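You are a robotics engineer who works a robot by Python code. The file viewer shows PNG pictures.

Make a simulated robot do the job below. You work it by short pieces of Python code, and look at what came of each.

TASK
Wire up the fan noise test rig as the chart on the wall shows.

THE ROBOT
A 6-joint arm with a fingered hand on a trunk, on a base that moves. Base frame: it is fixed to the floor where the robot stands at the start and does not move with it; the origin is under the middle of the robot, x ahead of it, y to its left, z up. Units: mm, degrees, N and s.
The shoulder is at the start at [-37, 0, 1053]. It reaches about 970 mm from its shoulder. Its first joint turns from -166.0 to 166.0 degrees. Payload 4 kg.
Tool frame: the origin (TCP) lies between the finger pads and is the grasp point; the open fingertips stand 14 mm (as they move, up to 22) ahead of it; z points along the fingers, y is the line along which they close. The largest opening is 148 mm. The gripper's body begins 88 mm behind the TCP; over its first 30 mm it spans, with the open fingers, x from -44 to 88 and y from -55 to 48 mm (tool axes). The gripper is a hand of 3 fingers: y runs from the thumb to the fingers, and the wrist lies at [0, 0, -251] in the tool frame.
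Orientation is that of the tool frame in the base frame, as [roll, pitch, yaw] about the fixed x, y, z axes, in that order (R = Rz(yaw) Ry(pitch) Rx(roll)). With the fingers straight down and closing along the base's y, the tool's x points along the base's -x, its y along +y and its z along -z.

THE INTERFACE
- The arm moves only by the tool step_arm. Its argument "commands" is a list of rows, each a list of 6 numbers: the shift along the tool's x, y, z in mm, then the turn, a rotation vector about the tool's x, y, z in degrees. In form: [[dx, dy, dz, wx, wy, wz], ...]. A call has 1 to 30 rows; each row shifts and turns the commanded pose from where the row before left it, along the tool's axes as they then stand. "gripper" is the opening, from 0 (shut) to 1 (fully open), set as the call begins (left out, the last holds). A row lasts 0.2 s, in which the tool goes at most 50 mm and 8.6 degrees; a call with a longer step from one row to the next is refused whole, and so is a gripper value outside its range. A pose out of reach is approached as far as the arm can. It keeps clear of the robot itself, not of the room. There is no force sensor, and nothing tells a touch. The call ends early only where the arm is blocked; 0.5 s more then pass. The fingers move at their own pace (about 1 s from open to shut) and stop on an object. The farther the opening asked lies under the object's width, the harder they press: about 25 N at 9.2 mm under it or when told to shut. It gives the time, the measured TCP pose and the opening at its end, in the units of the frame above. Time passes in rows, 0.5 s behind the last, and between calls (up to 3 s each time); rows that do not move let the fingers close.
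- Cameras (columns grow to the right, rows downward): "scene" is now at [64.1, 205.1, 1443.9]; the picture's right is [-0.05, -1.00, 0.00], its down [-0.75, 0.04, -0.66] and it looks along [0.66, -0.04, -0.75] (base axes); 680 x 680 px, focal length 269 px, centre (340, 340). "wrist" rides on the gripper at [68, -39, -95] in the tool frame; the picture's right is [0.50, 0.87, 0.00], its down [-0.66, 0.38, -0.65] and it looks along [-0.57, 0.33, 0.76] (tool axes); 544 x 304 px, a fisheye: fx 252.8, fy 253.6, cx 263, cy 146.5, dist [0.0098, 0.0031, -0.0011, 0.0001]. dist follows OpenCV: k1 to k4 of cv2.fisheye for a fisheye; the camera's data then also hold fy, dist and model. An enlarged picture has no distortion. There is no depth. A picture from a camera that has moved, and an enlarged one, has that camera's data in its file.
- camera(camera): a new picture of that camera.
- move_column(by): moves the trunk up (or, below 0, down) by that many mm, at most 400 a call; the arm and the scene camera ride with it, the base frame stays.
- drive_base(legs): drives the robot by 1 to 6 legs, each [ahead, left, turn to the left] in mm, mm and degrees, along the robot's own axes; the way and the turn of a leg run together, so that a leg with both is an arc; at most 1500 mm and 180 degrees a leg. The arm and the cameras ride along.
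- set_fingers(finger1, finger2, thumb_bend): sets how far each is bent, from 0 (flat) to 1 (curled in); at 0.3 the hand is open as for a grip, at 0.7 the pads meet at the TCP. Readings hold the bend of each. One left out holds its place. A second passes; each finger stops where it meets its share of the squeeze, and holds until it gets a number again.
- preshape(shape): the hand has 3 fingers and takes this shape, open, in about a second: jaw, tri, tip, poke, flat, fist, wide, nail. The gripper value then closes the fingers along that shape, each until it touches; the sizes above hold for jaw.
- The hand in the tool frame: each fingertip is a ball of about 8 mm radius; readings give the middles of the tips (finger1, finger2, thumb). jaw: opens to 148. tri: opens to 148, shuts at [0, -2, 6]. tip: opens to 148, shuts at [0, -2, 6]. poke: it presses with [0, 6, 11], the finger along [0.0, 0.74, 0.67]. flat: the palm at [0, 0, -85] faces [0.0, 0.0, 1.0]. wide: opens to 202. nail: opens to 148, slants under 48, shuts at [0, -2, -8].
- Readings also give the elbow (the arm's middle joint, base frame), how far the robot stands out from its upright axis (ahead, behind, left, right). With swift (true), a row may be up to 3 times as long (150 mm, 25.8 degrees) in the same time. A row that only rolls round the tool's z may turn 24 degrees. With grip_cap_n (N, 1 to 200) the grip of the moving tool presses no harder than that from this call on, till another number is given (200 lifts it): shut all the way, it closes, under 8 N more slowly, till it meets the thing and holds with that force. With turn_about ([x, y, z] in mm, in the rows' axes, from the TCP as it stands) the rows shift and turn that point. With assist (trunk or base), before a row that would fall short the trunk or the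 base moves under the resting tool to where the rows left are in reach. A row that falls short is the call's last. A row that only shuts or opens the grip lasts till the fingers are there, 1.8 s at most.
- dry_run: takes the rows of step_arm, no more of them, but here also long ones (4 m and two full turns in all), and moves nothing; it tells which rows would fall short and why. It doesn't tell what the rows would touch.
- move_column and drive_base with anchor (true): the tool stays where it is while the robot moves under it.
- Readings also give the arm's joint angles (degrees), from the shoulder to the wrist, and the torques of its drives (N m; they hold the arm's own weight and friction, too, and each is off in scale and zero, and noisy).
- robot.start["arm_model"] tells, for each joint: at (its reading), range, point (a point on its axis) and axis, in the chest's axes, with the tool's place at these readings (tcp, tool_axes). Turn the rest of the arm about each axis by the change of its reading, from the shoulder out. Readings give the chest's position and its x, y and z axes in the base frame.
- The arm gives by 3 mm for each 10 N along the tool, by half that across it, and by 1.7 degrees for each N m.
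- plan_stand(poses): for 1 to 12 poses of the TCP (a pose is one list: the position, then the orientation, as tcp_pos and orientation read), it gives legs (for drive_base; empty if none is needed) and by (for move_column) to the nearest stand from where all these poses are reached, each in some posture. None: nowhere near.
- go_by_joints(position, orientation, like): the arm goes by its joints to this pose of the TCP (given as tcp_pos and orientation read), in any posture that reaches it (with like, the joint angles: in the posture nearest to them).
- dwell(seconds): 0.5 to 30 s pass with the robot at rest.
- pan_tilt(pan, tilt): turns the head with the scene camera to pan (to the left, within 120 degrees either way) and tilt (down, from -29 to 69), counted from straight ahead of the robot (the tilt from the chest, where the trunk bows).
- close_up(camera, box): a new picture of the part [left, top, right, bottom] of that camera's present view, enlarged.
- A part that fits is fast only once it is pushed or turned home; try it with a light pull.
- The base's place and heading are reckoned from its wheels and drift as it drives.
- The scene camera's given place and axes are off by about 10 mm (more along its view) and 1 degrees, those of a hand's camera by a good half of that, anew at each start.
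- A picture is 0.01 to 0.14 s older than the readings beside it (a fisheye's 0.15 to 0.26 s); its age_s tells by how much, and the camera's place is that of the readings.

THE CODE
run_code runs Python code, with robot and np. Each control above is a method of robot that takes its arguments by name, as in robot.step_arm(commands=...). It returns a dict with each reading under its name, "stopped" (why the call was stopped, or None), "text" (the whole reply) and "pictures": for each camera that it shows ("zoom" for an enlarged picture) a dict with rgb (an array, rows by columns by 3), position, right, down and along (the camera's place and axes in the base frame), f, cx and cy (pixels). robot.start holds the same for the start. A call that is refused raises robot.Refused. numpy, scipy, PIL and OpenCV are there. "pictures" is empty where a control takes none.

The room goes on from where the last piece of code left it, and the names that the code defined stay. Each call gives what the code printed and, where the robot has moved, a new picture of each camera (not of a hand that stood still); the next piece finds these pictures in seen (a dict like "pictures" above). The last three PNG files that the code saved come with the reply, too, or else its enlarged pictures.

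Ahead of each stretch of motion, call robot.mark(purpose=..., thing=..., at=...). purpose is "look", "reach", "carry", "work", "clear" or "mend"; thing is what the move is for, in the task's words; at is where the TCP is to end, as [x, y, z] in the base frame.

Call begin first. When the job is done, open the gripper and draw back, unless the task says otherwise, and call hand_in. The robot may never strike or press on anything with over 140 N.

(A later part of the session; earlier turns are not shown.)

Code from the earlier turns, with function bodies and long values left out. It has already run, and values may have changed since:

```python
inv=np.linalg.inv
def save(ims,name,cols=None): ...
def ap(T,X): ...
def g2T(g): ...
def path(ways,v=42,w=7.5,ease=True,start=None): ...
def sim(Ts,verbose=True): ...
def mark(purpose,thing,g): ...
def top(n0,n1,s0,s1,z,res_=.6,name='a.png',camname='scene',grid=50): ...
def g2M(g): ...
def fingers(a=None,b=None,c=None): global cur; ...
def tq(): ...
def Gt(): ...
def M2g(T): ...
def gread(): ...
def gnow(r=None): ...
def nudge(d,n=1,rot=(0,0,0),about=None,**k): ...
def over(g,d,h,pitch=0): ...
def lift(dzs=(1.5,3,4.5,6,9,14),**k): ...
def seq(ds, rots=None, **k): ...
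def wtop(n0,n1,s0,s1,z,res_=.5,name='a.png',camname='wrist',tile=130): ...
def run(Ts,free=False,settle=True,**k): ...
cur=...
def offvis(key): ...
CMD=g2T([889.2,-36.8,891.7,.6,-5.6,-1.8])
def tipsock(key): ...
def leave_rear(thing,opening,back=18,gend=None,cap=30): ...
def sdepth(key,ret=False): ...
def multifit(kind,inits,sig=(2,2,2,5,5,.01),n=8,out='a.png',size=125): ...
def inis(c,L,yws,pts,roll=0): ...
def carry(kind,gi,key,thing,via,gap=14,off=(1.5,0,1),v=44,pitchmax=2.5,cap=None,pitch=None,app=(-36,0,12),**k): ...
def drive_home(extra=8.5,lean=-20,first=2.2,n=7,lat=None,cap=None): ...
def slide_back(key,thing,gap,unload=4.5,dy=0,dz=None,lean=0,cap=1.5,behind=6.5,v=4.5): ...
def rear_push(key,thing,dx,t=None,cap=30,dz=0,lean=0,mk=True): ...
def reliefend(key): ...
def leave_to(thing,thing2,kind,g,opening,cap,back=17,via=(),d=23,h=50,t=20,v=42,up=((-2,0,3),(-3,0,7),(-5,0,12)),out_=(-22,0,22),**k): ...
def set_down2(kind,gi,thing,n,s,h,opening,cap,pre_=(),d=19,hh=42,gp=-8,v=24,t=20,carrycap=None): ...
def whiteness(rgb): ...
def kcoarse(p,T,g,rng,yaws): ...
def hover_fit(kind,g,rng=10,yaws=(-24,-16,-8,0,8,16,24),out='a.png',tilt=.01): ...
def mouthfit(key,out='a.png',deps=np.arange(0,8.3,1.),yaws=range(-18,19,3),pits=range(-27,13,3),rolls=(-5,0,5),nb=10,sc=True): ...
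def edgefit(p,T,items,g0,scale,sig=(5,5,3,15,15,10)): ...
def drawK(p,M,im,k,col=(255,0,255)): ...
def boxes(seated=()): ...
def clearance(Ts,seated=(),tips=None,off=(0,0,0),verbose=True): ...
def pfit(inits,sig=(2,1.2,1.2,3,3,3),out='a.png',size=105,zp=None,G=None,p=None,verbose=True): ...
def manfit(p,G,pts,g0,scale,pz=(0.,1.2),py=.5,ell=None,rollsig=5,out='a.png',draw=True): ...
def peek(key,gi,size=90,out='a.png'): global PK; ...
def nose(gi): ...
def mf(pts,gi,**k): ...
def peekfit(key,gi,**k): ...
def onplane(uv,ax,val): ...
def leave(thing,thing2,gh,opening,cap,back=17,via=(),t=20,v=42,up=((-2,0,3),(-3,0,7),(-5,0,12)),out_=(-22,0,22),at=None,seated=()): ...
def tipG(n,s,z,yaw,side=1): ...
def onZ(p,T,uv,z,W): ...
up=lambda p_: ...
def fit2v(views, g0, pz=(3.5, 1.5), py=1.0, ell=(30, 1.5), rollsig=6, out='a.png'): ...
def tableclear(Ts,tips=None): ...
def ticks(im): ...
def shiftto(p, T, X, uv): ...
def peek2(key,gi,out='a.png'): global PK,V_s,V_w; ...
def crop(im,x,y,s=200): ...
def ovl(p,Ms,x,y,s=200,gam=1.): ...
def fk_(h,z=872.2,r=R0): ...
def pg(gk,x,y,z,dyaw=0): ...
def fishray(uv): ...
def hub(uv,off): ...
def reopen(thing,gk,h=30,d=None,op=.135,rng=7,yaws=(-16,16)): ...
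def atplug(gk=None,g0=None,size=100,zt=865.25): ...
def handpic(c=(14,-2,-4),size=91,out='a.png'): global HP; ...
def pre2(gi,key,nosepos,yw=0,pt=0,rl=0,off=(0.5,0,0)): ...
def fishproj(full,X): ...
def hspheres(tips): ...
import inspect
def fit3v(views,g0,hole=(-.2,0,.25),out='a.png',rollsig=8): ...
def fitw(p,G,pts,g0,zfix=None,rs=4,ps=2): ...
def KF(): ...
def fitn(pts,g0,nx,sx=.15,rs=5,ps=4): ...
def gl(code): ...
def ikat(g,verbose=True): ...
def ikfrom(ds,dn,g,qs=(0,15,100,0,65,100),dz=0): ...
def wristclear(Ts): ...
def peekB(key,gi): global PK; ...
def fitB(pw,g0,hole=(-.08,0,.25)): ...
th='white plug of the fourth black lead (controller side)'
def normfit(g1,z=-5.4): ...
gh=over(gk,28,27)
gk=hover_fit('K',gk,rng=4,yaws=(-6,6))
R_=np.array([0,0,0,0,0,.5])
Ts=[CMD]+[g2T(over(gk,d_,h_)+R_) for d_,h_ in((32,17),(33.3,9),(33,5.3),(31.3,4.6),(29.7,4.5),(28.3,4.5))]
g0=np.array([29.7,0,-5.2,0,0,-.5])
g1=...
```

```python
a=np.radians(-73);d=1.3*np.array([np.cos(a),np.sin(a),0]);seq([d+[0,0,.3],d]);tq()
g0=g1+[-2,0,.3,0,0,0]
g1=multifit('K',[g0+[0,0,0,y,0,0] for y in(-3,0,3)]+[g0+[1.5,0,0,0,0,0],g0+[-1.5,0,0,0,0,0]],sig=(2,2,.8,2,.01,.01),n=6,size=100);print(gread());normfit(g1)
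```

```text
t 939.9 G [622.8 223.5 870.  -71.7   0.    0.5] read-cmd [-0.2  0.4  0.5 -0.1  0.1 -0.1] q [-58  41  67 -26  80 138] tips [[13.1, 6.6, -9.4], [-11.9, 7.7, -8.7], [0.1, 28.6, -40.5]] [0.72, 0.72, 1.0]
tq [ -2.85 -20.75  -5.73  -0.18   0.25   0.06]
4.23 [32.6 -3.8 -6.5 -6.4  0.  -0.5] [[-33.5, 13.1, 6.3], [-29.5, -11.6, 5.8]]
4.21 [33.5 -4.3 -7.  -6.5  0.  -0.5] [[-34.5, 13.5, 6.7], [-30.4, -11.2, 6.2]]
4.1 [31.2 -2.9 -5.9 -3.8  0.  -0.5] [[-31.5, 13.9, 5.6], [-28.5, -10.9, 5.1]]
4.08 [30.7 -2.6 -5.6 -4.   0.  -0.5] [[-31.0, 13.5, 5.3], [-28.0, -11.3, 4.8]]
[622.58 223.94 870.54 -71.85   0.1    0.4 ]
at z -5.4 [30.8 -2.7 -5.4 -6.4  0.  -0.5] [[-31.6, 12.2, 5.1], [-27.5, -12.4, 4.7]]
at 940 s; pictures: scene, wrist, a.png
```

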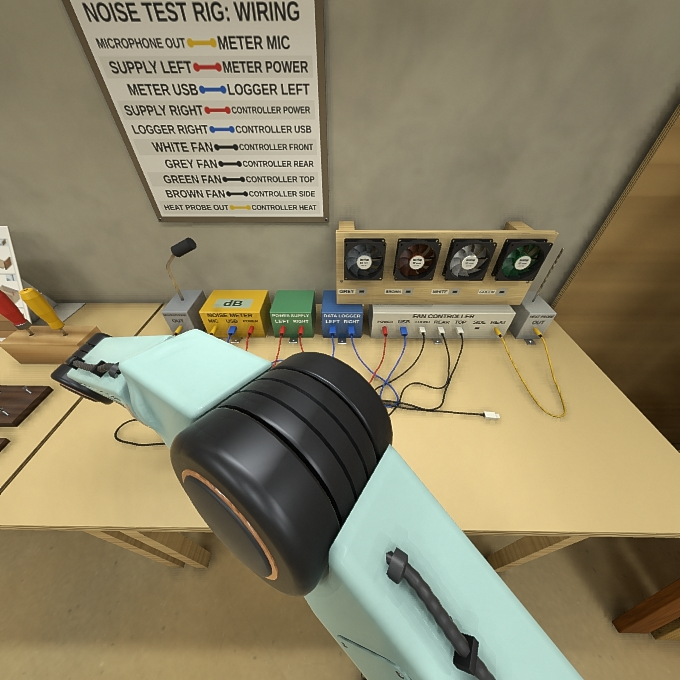

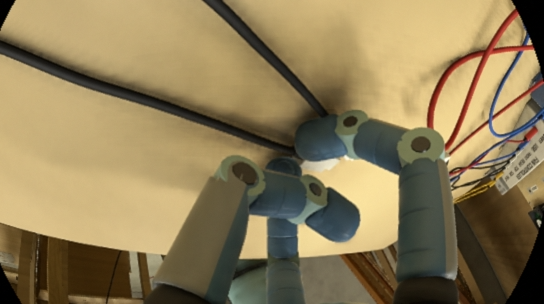

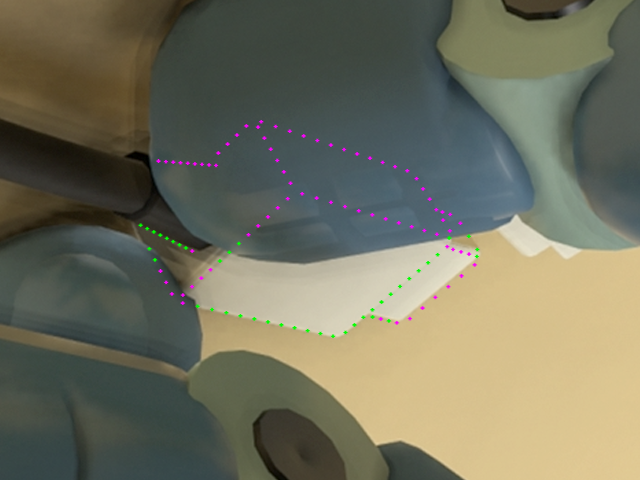

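```python
nudge([0,0,-.2],2,(0,0,-5.5),about=[2.4,-11.9,0]);tq()
g0=g1+[-1.5,3,.5,5,0,0]
g1=multifit('K',[g0+[0,0,0,y,0,0] for y in(-3,0,3)],sig=(2,2,.8,2,.01,.01),n=6,size=100);print(gread());normfit(g1)
fingers(.955,None,.955);tq();handpic((14,-2,-4),91,'b.png')
```

```text
t 940.9 G [623.3 222.5 869.8 -77.2   0.    0.5] read-cmd [ 0.7  0.4 -0.7 -0.1  0.1  0. ] q [-58  42  65 -24  82 142] tips [[11.7, 6.8, -8.1], [-11.9, 7.7, -8.7], [0.2, 28.7, -40.1]] [0.72, 0.72, 1.0]
tq [ -3.04 -20.47  -5.88  -0.13   0.17   0.04]
4.42 [34.1 -2.7 -7.1 -1.8  0.  -0.5] [[-33.2, 13.4, 5.7], [-31.8, -10.2, 6.4]]
4.4 [33.2 -2.2 -6.5 -2.1  0.  -0.5] [[-32.3, 12.7, 5.1], [-30.8, -10.8, 5.8]]
4.38 [33.7 -2.5 -6.9 -1.9  0.  -0.5] [[-32.8, 13.1, 5.5], [-31.4, -10.5, 6.1]]
[624.01 222.88 869.14 -77.35   0.1    0.5 ]
at z -5.4 [31.2 -1.  -5.4 -1.8  0.  -0.5] [[-30.2, 11.8, 4.0], [-28.8, -11.8, 4.7]]
t 941.8 G [623.3 222.5 869.8 -77.2   0.    0.5] read-cmd [ 0.6 -1.1  0.7 -0.1  0.1  0. ] q [-58  42  65 -24  82 142] tips [[8.8, 5.6, -8.0], [-8.9, 6.3, -8.1], [0.3, 28.4, -40.5]] [0.73, 0.73, 1.0]
tips in G [[0.3, 8.8, -2.0], [0.9, -8.9, -1.7], [10.6, 0.3, 36.3]]
tq [ -3.32 -18.84  -5.39   0.2   -0.24   0.07]
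at 942 s; pictures: scene, wrist, a.png, b.png
```

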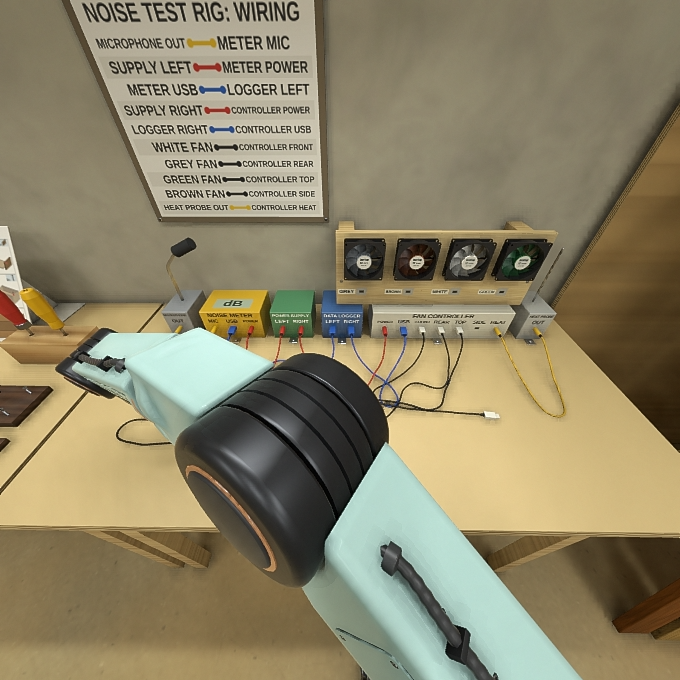

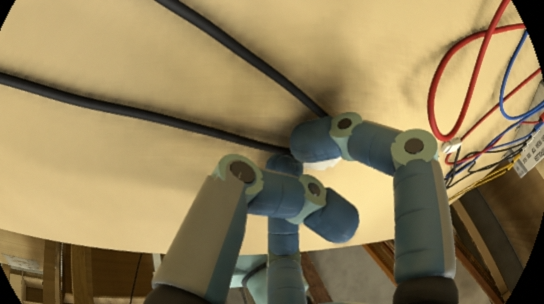

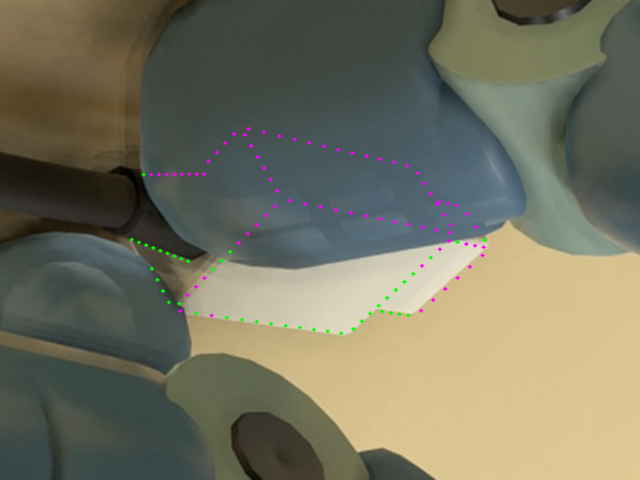

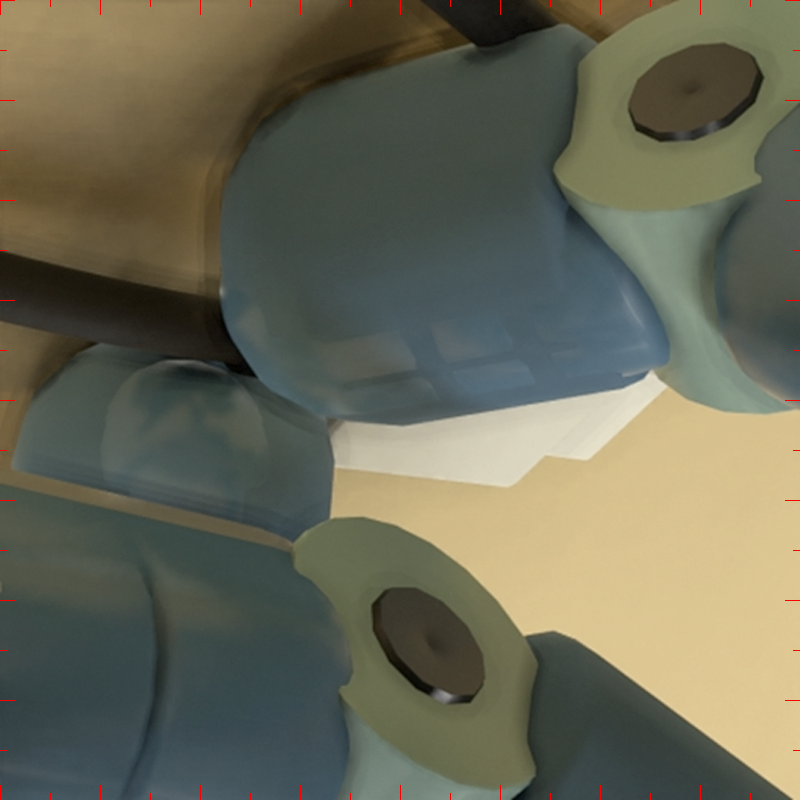

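```python
mark('carry',th,[875,-377,904])
seq([[0,0,2.5],[-.5,0,4.5],[-1.5,0,6]],grip_cap_n=20);tq();print(ap(inv(Gt()),np.array(cur['fingertips'])).round(1).tolist());handpic((14,-2,-4),91,'b.png')
```

```text
t 943.1 G [621.3 222.5 882.8 -77.2   0.    0.5] read-cmd [ 0.1 -0.1 -0.6 -0.   0.1 -0.1] q [-58  41  65 -24  84 142] tips [[10.2, 5.1, -6.5], [-10.8, 4.8, -6.2], [0.3, 28.4, -40.5]] [0.73, 0.72, 1.0]
tq [ -3.48 -21.54  -7.2   -0.24   0.28   0.04]
[[0.4, 10.2, -3.6], [0.2, -10.8, -4.0], [10.6, 0.3, 36.3]]
at 943 s; pictures: scene, wrist, b.png
```

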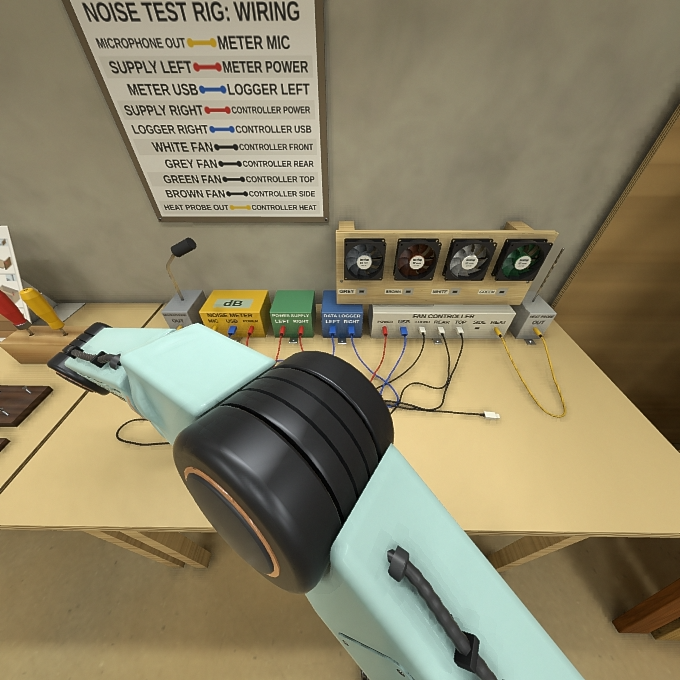

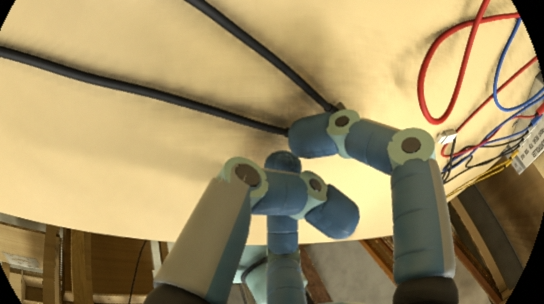

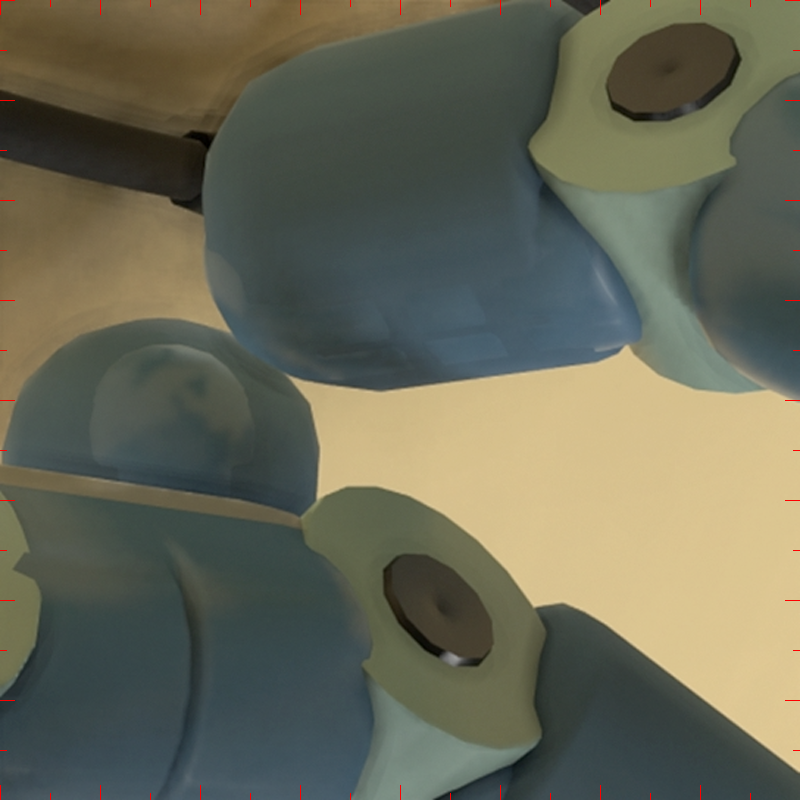

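```python
gk=np.array([629.3,192.5,865.25,-79,0,0]);gh=over(gk,26,28);mark('mend',th,over(gk,30,6))
run(path([gh],v=7,ease=False)+[g2T(gh)],gripper=.08,grip_cap_n=30,free=True,settle=False);fingers(None,1.0,None)
gk=hover_fit('K',gk,rng=5,yaws=(-12,12));print(gread());wtop_=inspect.getsource(wtop);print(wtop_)
```

```text
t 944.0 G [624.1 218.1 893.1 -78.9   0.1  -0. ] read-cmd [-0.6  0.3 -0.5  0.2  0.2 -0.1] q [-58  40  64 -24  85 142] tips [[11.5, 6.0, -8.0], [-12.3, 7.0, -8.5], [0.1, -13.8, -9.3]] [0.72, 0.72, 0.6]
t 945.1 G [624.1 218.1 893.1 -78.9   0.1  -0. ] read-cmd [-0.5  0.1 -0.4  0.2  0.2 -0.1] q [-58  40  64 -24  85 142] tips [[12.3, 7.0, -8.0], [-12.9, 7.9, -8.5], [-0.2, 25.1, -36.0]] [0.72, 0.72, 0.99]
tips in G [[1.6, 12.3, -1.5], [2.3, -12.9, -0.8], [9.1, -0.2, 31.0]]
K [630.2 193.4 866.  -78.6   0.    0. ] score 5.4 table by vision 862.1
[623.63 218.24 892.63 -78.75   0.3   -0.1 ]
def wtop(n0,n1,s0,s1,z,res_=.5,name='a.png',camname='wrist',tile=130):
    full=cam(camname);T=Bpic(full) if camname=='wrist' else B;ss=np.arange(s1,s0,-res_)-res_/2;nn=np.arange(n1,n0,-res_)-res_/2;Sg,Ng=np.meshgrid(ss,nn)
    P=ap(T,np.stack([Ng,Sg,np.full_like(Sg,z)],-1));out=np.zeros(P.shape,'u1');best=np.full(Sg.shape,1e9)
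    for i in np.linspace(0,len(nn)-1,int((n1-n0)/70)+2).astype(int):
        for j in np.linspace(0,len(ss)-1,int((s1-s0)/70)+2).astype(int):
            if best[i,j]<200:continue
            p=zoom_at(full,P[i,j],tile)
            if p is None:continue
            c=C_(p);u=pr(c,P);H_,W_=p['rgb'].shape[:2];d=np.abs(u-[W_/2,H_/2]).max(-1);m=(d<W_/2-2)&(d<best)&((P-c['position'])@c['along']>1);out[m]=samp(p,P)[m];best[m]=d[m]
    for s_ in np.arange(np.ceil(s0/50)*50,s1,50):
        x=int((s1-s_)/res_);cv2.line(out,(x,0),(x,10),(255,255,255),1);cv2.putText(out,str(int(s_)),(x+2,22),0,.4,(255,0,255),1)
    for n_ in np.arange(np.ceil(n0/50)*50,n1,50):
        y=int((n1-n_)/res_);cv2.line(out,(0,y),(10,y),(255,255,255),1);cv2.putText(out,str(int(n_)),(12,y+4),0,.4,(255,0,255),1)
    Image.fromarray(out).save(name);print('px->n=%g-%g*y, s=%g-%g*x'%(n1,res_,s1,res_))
at 945 s; pictures: scene, wrist, a.png
```

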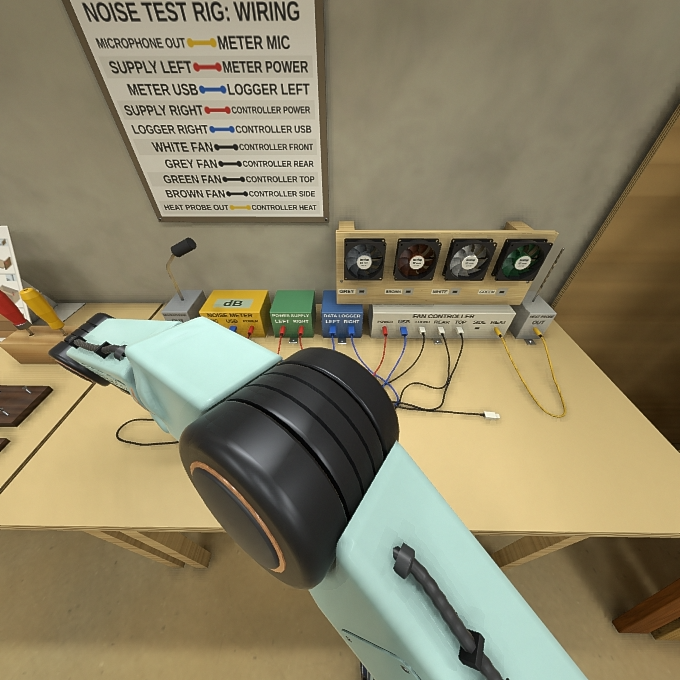

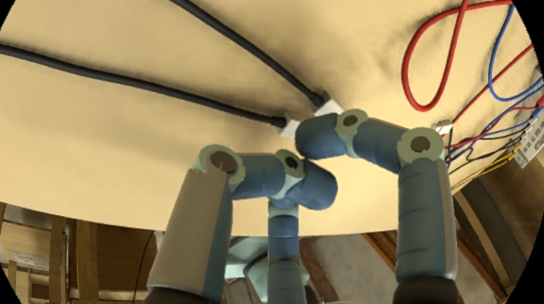

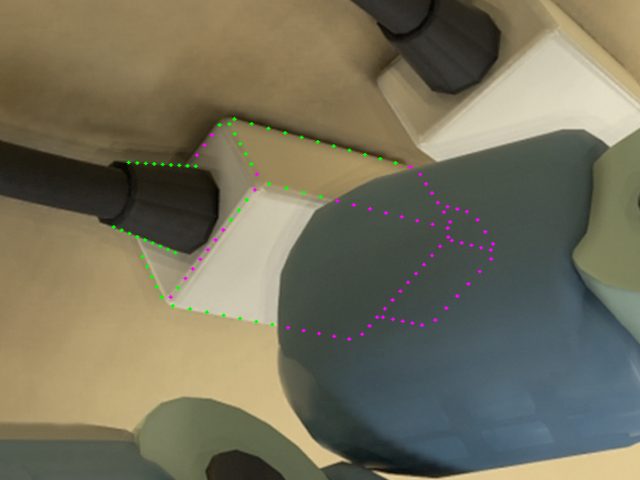

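```python
print(gnow(),gread(),gk)
top(470,930,-600,450,865,1.0,'a.png')
wtop(570,690,140,270,866,.2,'b.png')
top(570,690,140,300,866,.25,'c.png')
```

```text
[624.15 218.11 893.07 -78.94   0.07  -0.03] [623.63 218.24 892.63 -78.75   0.3   -0.1 ] [630.24 193.4  866.02 -78.61   0.     0.  ]
px->n=930-1*y, s=450-1*x
px->n=690-0.2*y, s=270-0.2*x
px->n=690-0.25*y, s=300-0.25*x
at 945 s; pictures: a.png, b.png, c.png
```

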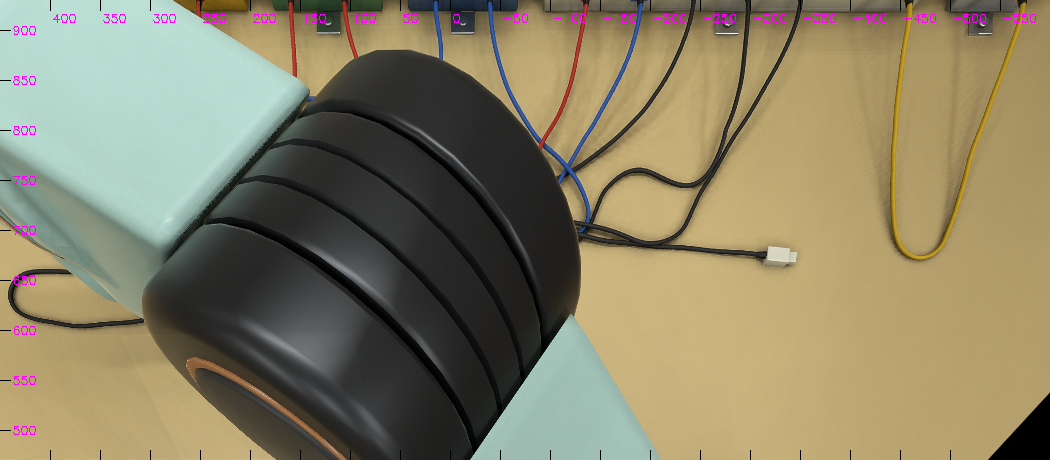

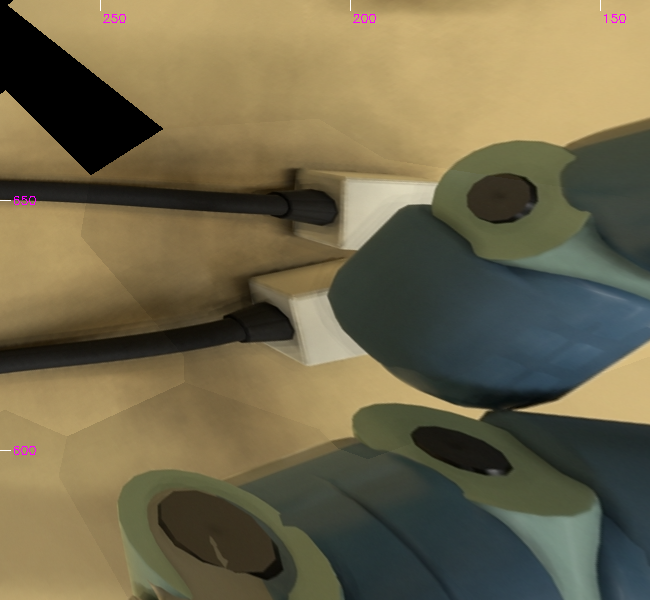

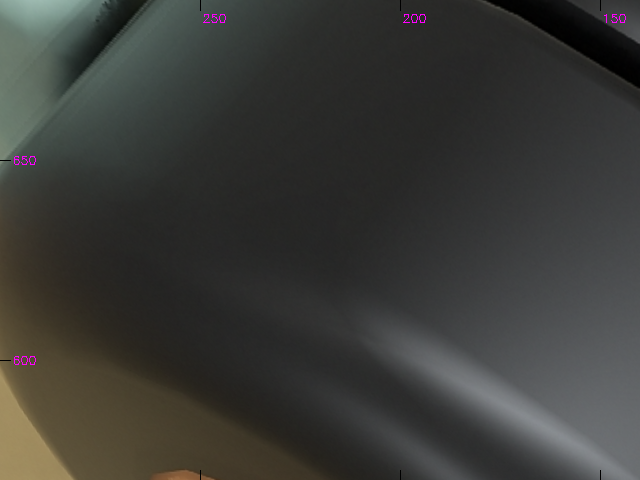

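```python
gk=np.array([630.2,193.4,865.25,-78.6,0,0])
w1=pg(gk,-33.5,-2.5,878,0);w2=pg(gk,-33.5,-3,871.4,2);w3=pg(gk,-33,-7.5,871.2,8);w4=pg(gk,-31.8,-11.5,871.2,14)
print(w1,w2,w3,w4)
Ts=path([w1,w2],v=8,w=8,ease=False)+[g2T(w3),g2T(w4)]
sim(Ts)
mark('reach',th,w4);run(Ts);tq()
g1=atplug(gk=np.array([631,193.2,865.25,-63,0,0]))
```

```text
[621.13 225.74 878.   -78.6    0.     0.  ] [620.64 225.65 871.4  -76.6    0.     0.  ] [616.33 224.27 871.2  -70.6    0.     0.  ] [612.64 222.3  871.2  -64.6    0.     0.  ]
sim ok True n 6 end [-60.  38.  72. -27.  77. 134.   0.] min [-60.  38.  63. -27.  77. 134.   0.] max [-58.  42.  72. -23.  85. 143.   0.] min|J6| 77.0 maxstep [1. 2. 4. 2. 3. 4.]
t 946.9 G [612.6 222.3 871.2 -64.6   0.   -0. ] read-cmd [ 0.9  0.4 -0.2 -0.1  0.1 -0.1] q [-60  38  72 -27  78 134] tips [[12.3, 7.0, -8.0], [-11.4, 8.5, -7.8], [-0.3, 28.3, -39.7]] [0.72, 0.72, 1.0]
tq [ -3.17 -20.79  -7.08  -0.15   0.3    0.08]
expect [34.1  3.2 -5.8  1.7  0.   0. ] read [613.5 222.7 871.  -64.7   0.1  -0.1]
3.66 [37.4  0.3 -5.   4.2  0.   0. ] [[-34.8, 14.6, 3.5], [-35.1, -9.2, 3.8]]
3.61 [32.3 -1.2 -4.8  0.1  0.   0. ] [[-30.7, 13.5, 3.3], [-29.2, -10.2, 3.6]]
3.54 [33.7 -1.2 -5.5  2.6  0.   0. ] [[-31.4, 14.9, 3.9], [-31.0, -8.8, 4.3]]
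3.51 [38.  -1.2 -5.6  2.3  0.   0. ] [[-35.8, 14.9, 4.1], [-35.3, -8.8, 4.4]]
at bench height [38.4 -0.2 -5.6  4.2  0.   0. ] [[-35.8, 15.2, 4.1], [-36.0, -8.6, 4.4]] joint in G [ 8.8 -2.4 -5.6]
at 947 s; pictures: scene, wrist, a.png
```

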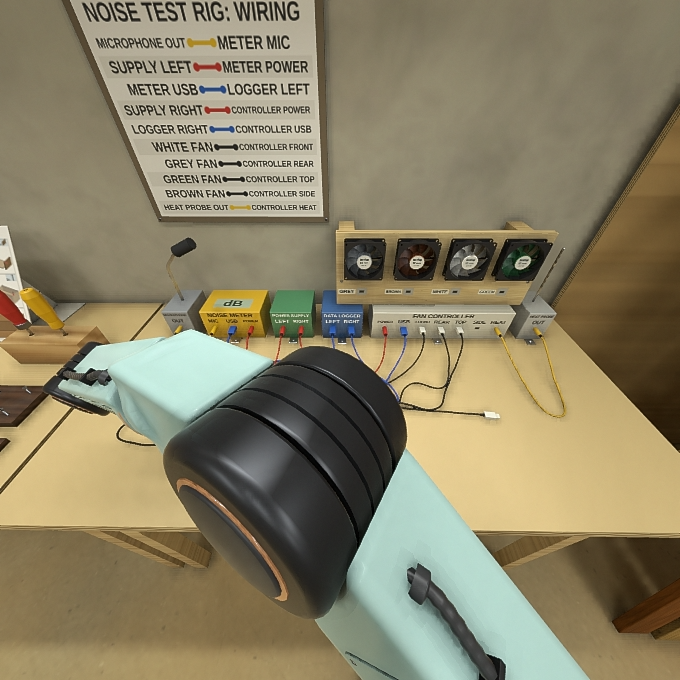

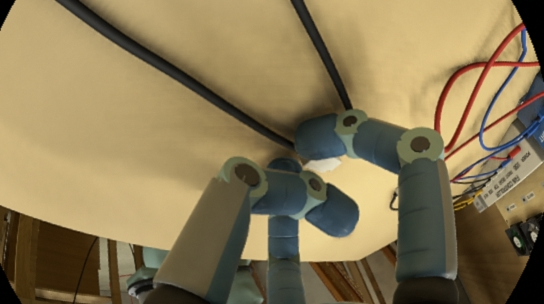

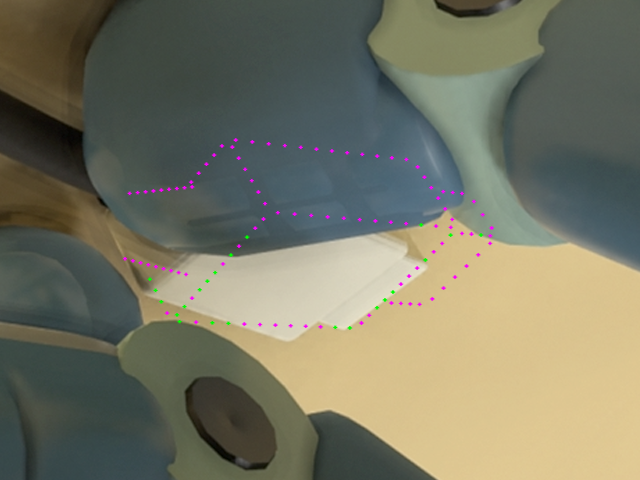

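```python
handpic((22,0,-4),100)
print(ap(inv(Gt()),np.array(cur['fingertips'])).round(1))
```

```text
[[  1.6  12.3  -1.5]
 [  3.1 -11.4  -1.2]
 [ 10.8  -0.3  35.5]]
at 947 s; pictures: a.png
```

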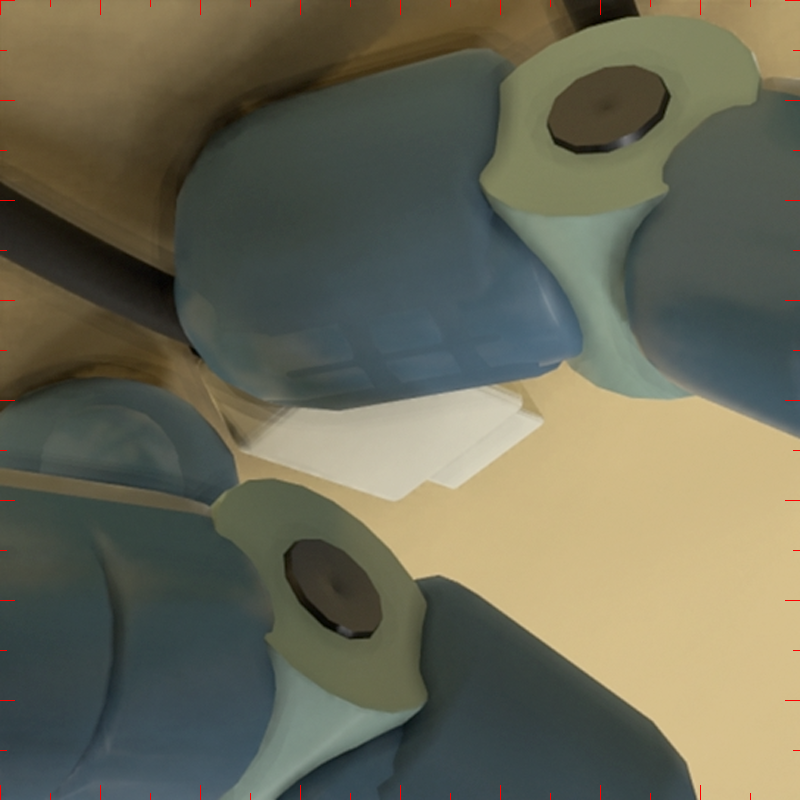

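```python
p,G=HP
pts=[('RR',(243,451)),('FR',(397,500)),('FL',(523,402)),('PL',(543,422)),('PR',(454,488))]
g1=fitw(p,G,pts,np.array([33,2,-5.5,0,0,0.]))
g2=fitw(p,G,pts,np.array([33,2,-5.5,0,0,0.]),zfix=-5.6,rs=1,ps=.5)
print(M2g(g2M(gread())@g2M(g2)))
save(drawK(p,G@g2M(g2),up(p),800/p['rgb'].shape[0]),'a.png')
wtop(580,690,140,270,866,.2,'b.png')
```

```text
[ 37.3  -5.4  -7.8 -10.8   0.7  -0.1] cost 2.2 [[-38.5, 10.7, 5.8], [-32.6, -12.3, 6.2]]
[ 33.6  -3.2  -5.7 -11.7   1.   -0.6] cost 16.1 [[-34.5, 8.6, 3.6], [-28.3, -14.3, 3.8]]
[624.98 190.93 865.33 -76.46   1.04  -0.71]
px->n=690-0.2*y, s=270-0.2*x
at 947 s; pictures: a.png, b.png
```

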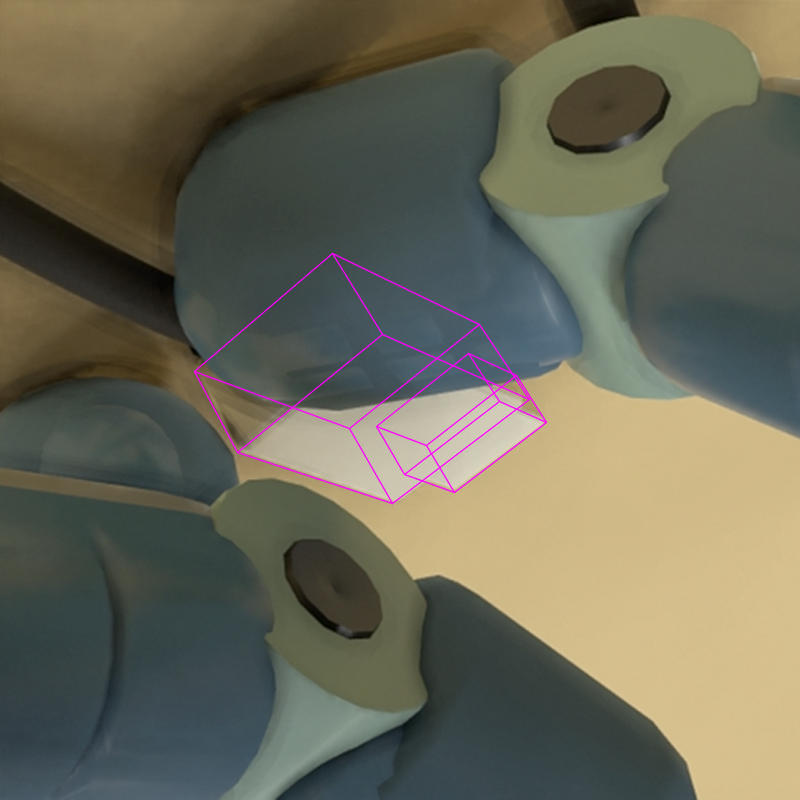

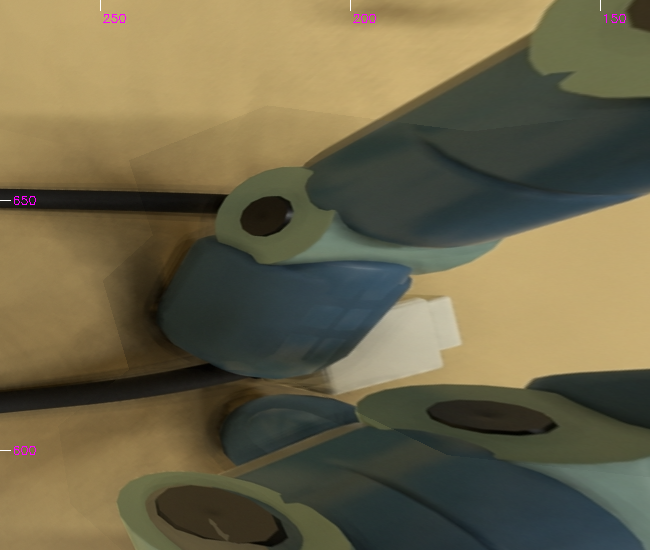

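```python
gk=np.array([625.0,190.9,865.25,-76.3,0,0])
w1=pg(gk,-32.5,-2.3,871.1,5);w2=pg(gk,-29.8,-1.2,871.0,0.5)
print(gnow(),w1,w2)
Ts=[CMD,g2T(w1),g2T(w2)]
mark('reach',th,w2);run(Ts);tq()
handpic((22,0,-4),100)
print(gread(),ap(inv(Gt()),np.array(cur['fingertips'])).round(1))
```

```text
[612.64 222.3  871.2  -64.6    0.    -0.  ] [615.07 221.93 871.1  -71.3    0.     0.  ] [616.78 219.57 871.   -75.8    0.     0.  ]
t 948.0 G [616.8 219.6 871.  -75.8   0.    0. ] read-cmd [-0.3  0.5 -0.2 -0.3  0.  -0.1] q [-58  40  68 -24  82 142] tips [[12.3, 7.0, -8.0], [-11.4, 8.5, -7.8], [-0.6, 27.9, -40.4]] [0.72, 0.72, 1.0]
tq [ -3.55 -21.74  -6.86  -0.28   0.2    0.05]
[616.5  220.11 870.84 -76.15   0.    -0.1 ] [[  1.6  12.3  -1.5]
 [  3.1 -11.4  -1.2]
 [ 10.2  -0.6  36.1]]
at 948 s; pictures: scene, wrist, a.png
```

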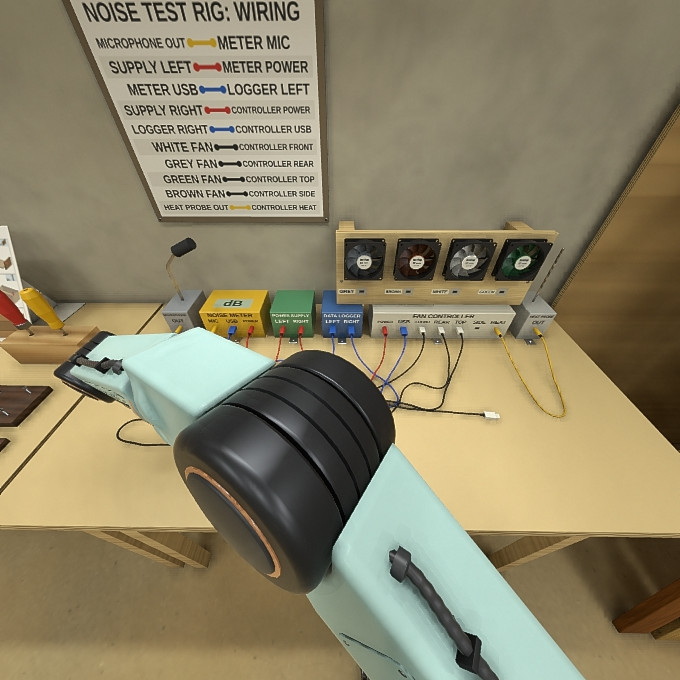

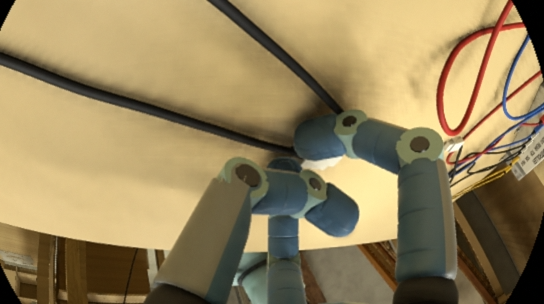

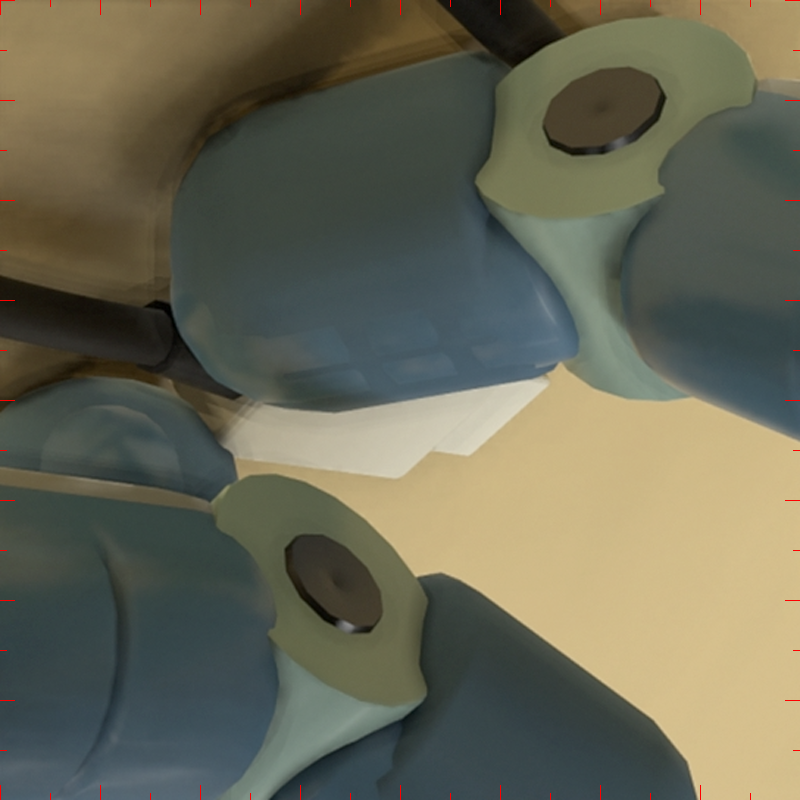

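```python
p,G=HP
pts=[('FR',(401,479)),('PL',(550,381)),('PR',(470,455)),('right',(245,457)),('rear',(240,421)),('pfront',(510,418))]
g1=fitw(p,G,pts,np.array([30,1,-5.5,0,0,0.]))
g2=fitw(p,G,pts,np.array([30,1,-5.5,0,0,0.]),zfix=-5.6,rs=1,ps=.5)
print(M2g(g2M(gread())@g2M(g2)))
save(drawK(p,G@g2M(g2),up(p),800/p['rgb'].shape[0]),'a.png')
```

```text
[31.9 -1.2 -6.8 -1.4  0.6 -2.1] cost 3.7 [[-30.7, 12.6, 5.4], [-28.6, -11.1, 4.9]]
[30.   0.  -5.6 -1.8  1.  -1.1] cost 11.6 [[-28.8, 11.3, 3.8], [-26.6, -12.4, 3.7]]
[623.7  191.   865.21 -77.97   0.96  -1.21]
at 948 s; pictures: a.png
```

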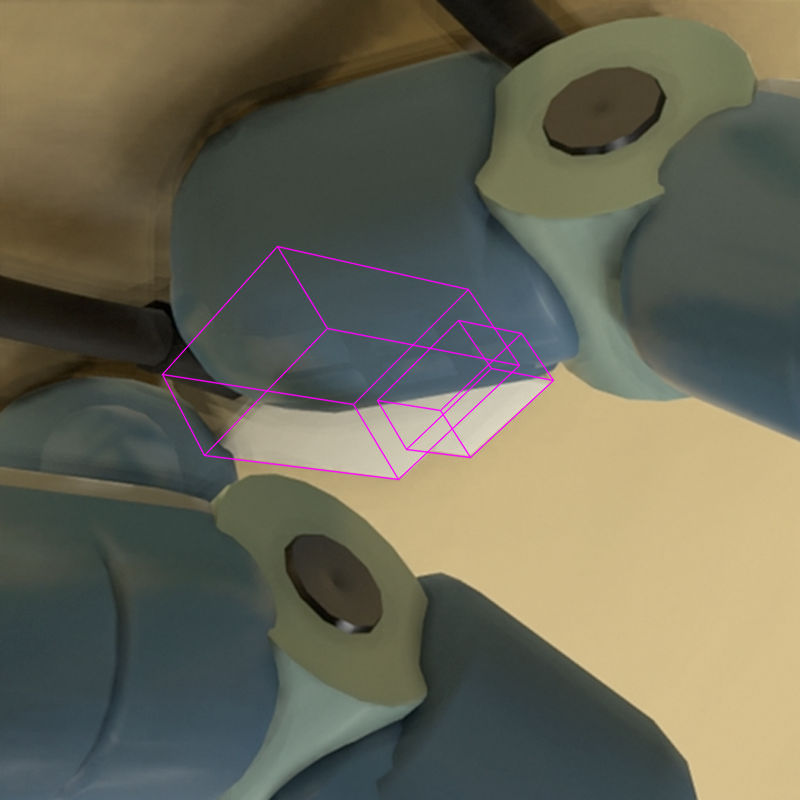

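```python
nudge([0.1,-.4,-.1],1,settle=False,grip_cap_n=13);tq()
fingers(.965,None,.965);tq()
handpic((22,0,-4),100)
```

```text
t 948.3 G [616.9 219.2 870.9 -75.8   0.    0. ] read-cmd [-0.4  0.9 -0.1 -0.3  0.  -0.1] q [-58  40  68 -24  82 142] tips [[12.3, 7.0, -8.0], [-11.4, 8.5, -7.8], [-0.1, 26.6, -41.8]] [0.72, 0.72, 1.0]
tq [ -3.47 -21.81  -6.64  -0.25   0.23   0.06]
t 949.2 G [616.9 219.2 870.9 -75.8   0.    0. ] read-cmd [-0.4  0.9 -0.3 -0.3  0.  -0.1] q [-58  40  68 -24  82 142] tips [[8.4, 1.7, -11.5], [-9.7, 2.9, -10.8], [-0.1, 26.6, -41.8]] [0.75, 0.75, 1.0]
tips in G [[-4.6, 8.4, -0.1], [-3.2, -9.7, -0.3], [8.5, -0.1, 36.9]]
tq [ -3.65 -21.95  -6.99  -0.19   0.26   0.06]
at 949 s; pictures: scene, wrist, a.png
```

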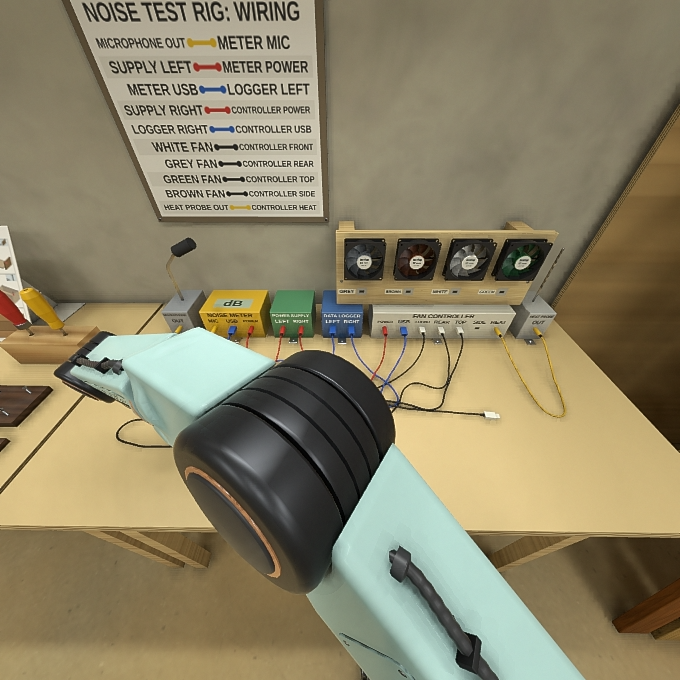

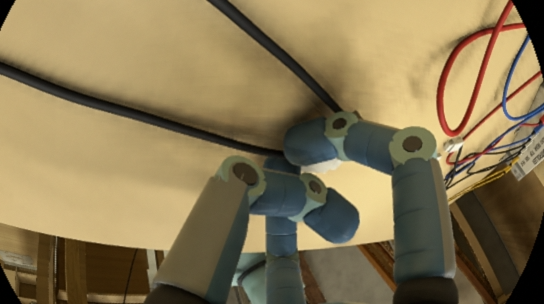

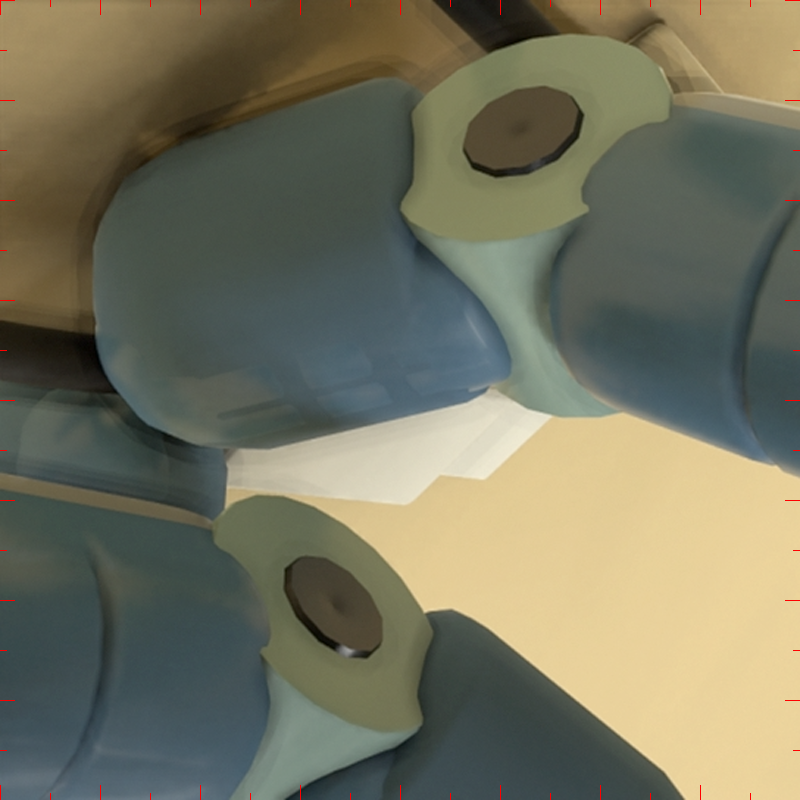

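```python
p,G=HP
pts=[('FR',(409,505)),('PR',(486,480)),('right',(232,486)),('pfront',(545,422)),('front',(500,412)),('pright',(445,476))]
g1=fitw(p,G,pts,np.array([30,1,-5.5,0,0,0.]))
g2=fitw(p,G,pts,np.array([30,1,-5.5,0,0,0.]),zfix=-5.6,rs=1,ps=.5)
print(M2g(g2M(gread())@g2M(g2)))
save(drawK(p,G@g2M(g2),up(p),800/p['rgb'].shape[0]),'a.png')
handpic((-5,-2,-4),91,'b.png')
```

```text
[21.5  4.9  1.2 -1.   0.7 -3. ] cost 1.3 [[-26.1, 3.1, -1.4], [-24.4, -14.9, -2.6]]
[33.9 -2.9 -5.6  1.6 -0.5 -0.7] cost 7.8 [[-38.1, 12.2, 6.0], [-37.2, -5.9, 5.5]]
[621.83 186.53 865.06 -74.59  -0.51  -0.83]
at 949 s; pictures: a.png, b.png
```

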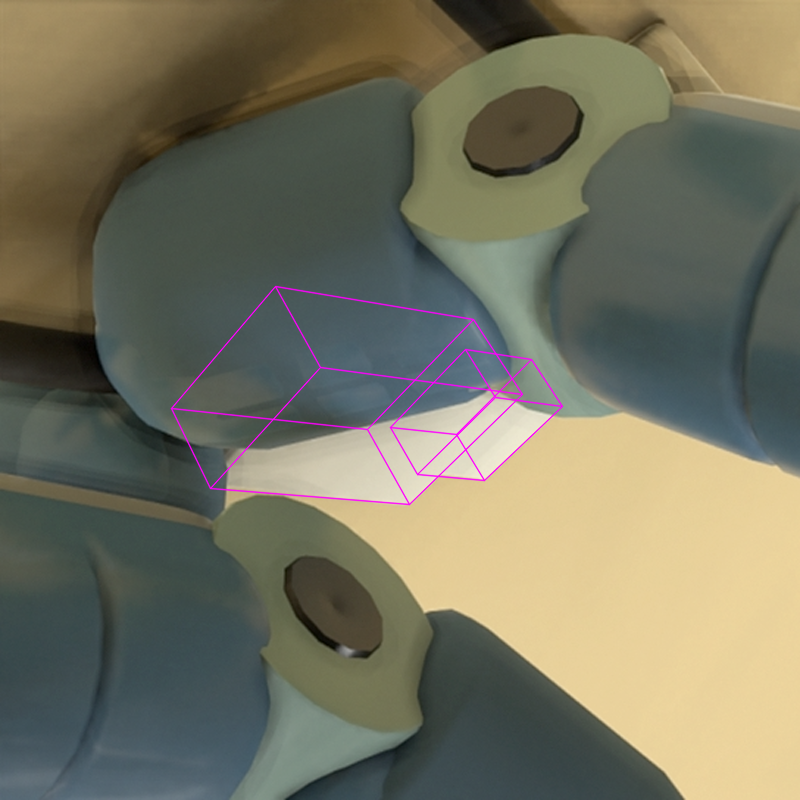

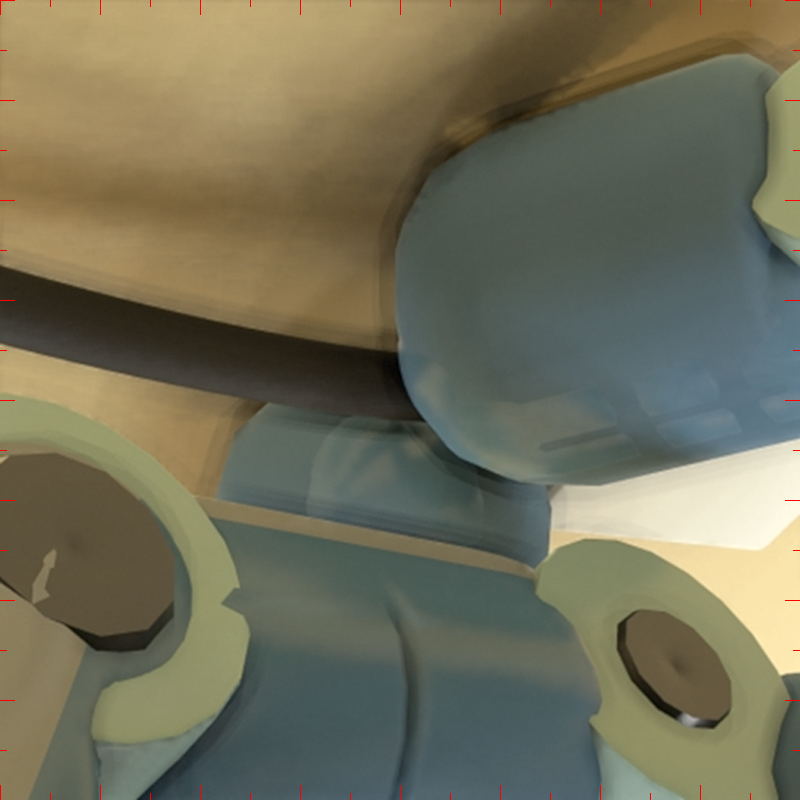

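```python
g3=fitw(p,G,pts,np.array([26,2,-1.3,0,0,0.]),zfix=-1.3,rs=4,ps=3)
key='cS'
mark('carry',th,pre2(g3,key,[-9,0,0]))
lift((1.5,4,9,16,26),grip_cap_n=20)
handpic((22,0,-4),100)
```

```text
[26.1  2.  -1.3  0.2 -0.  -2.2] cost 1.8 [[-30.6, 6.4, 1.5], [-29.3, -11.6, 0.6]]
t 950.7 G [616.9 219.2 896.9 -75.8   0.    0. ] read-cmd [ 0.1 -0.2 -0.3 -0.3  0.  -0.1] q [-59  39  66 -24  84 141] tips [[8.4, 1.7, -11.5], [-9.7, 2.9, -10.8], [-0.1, 26.6, -41.8]] [0.75, 0.75, 1.0]
tq [ -3.48 -21.25  -7.27  -0.23   0.36   0.06]
[[-4.6, 8.4, -0.1], [-3.2, -9.7, -0.3], [8.5, -0.1, 36.9]]
at 951 s; pictures: scene, wrist, a.png
```

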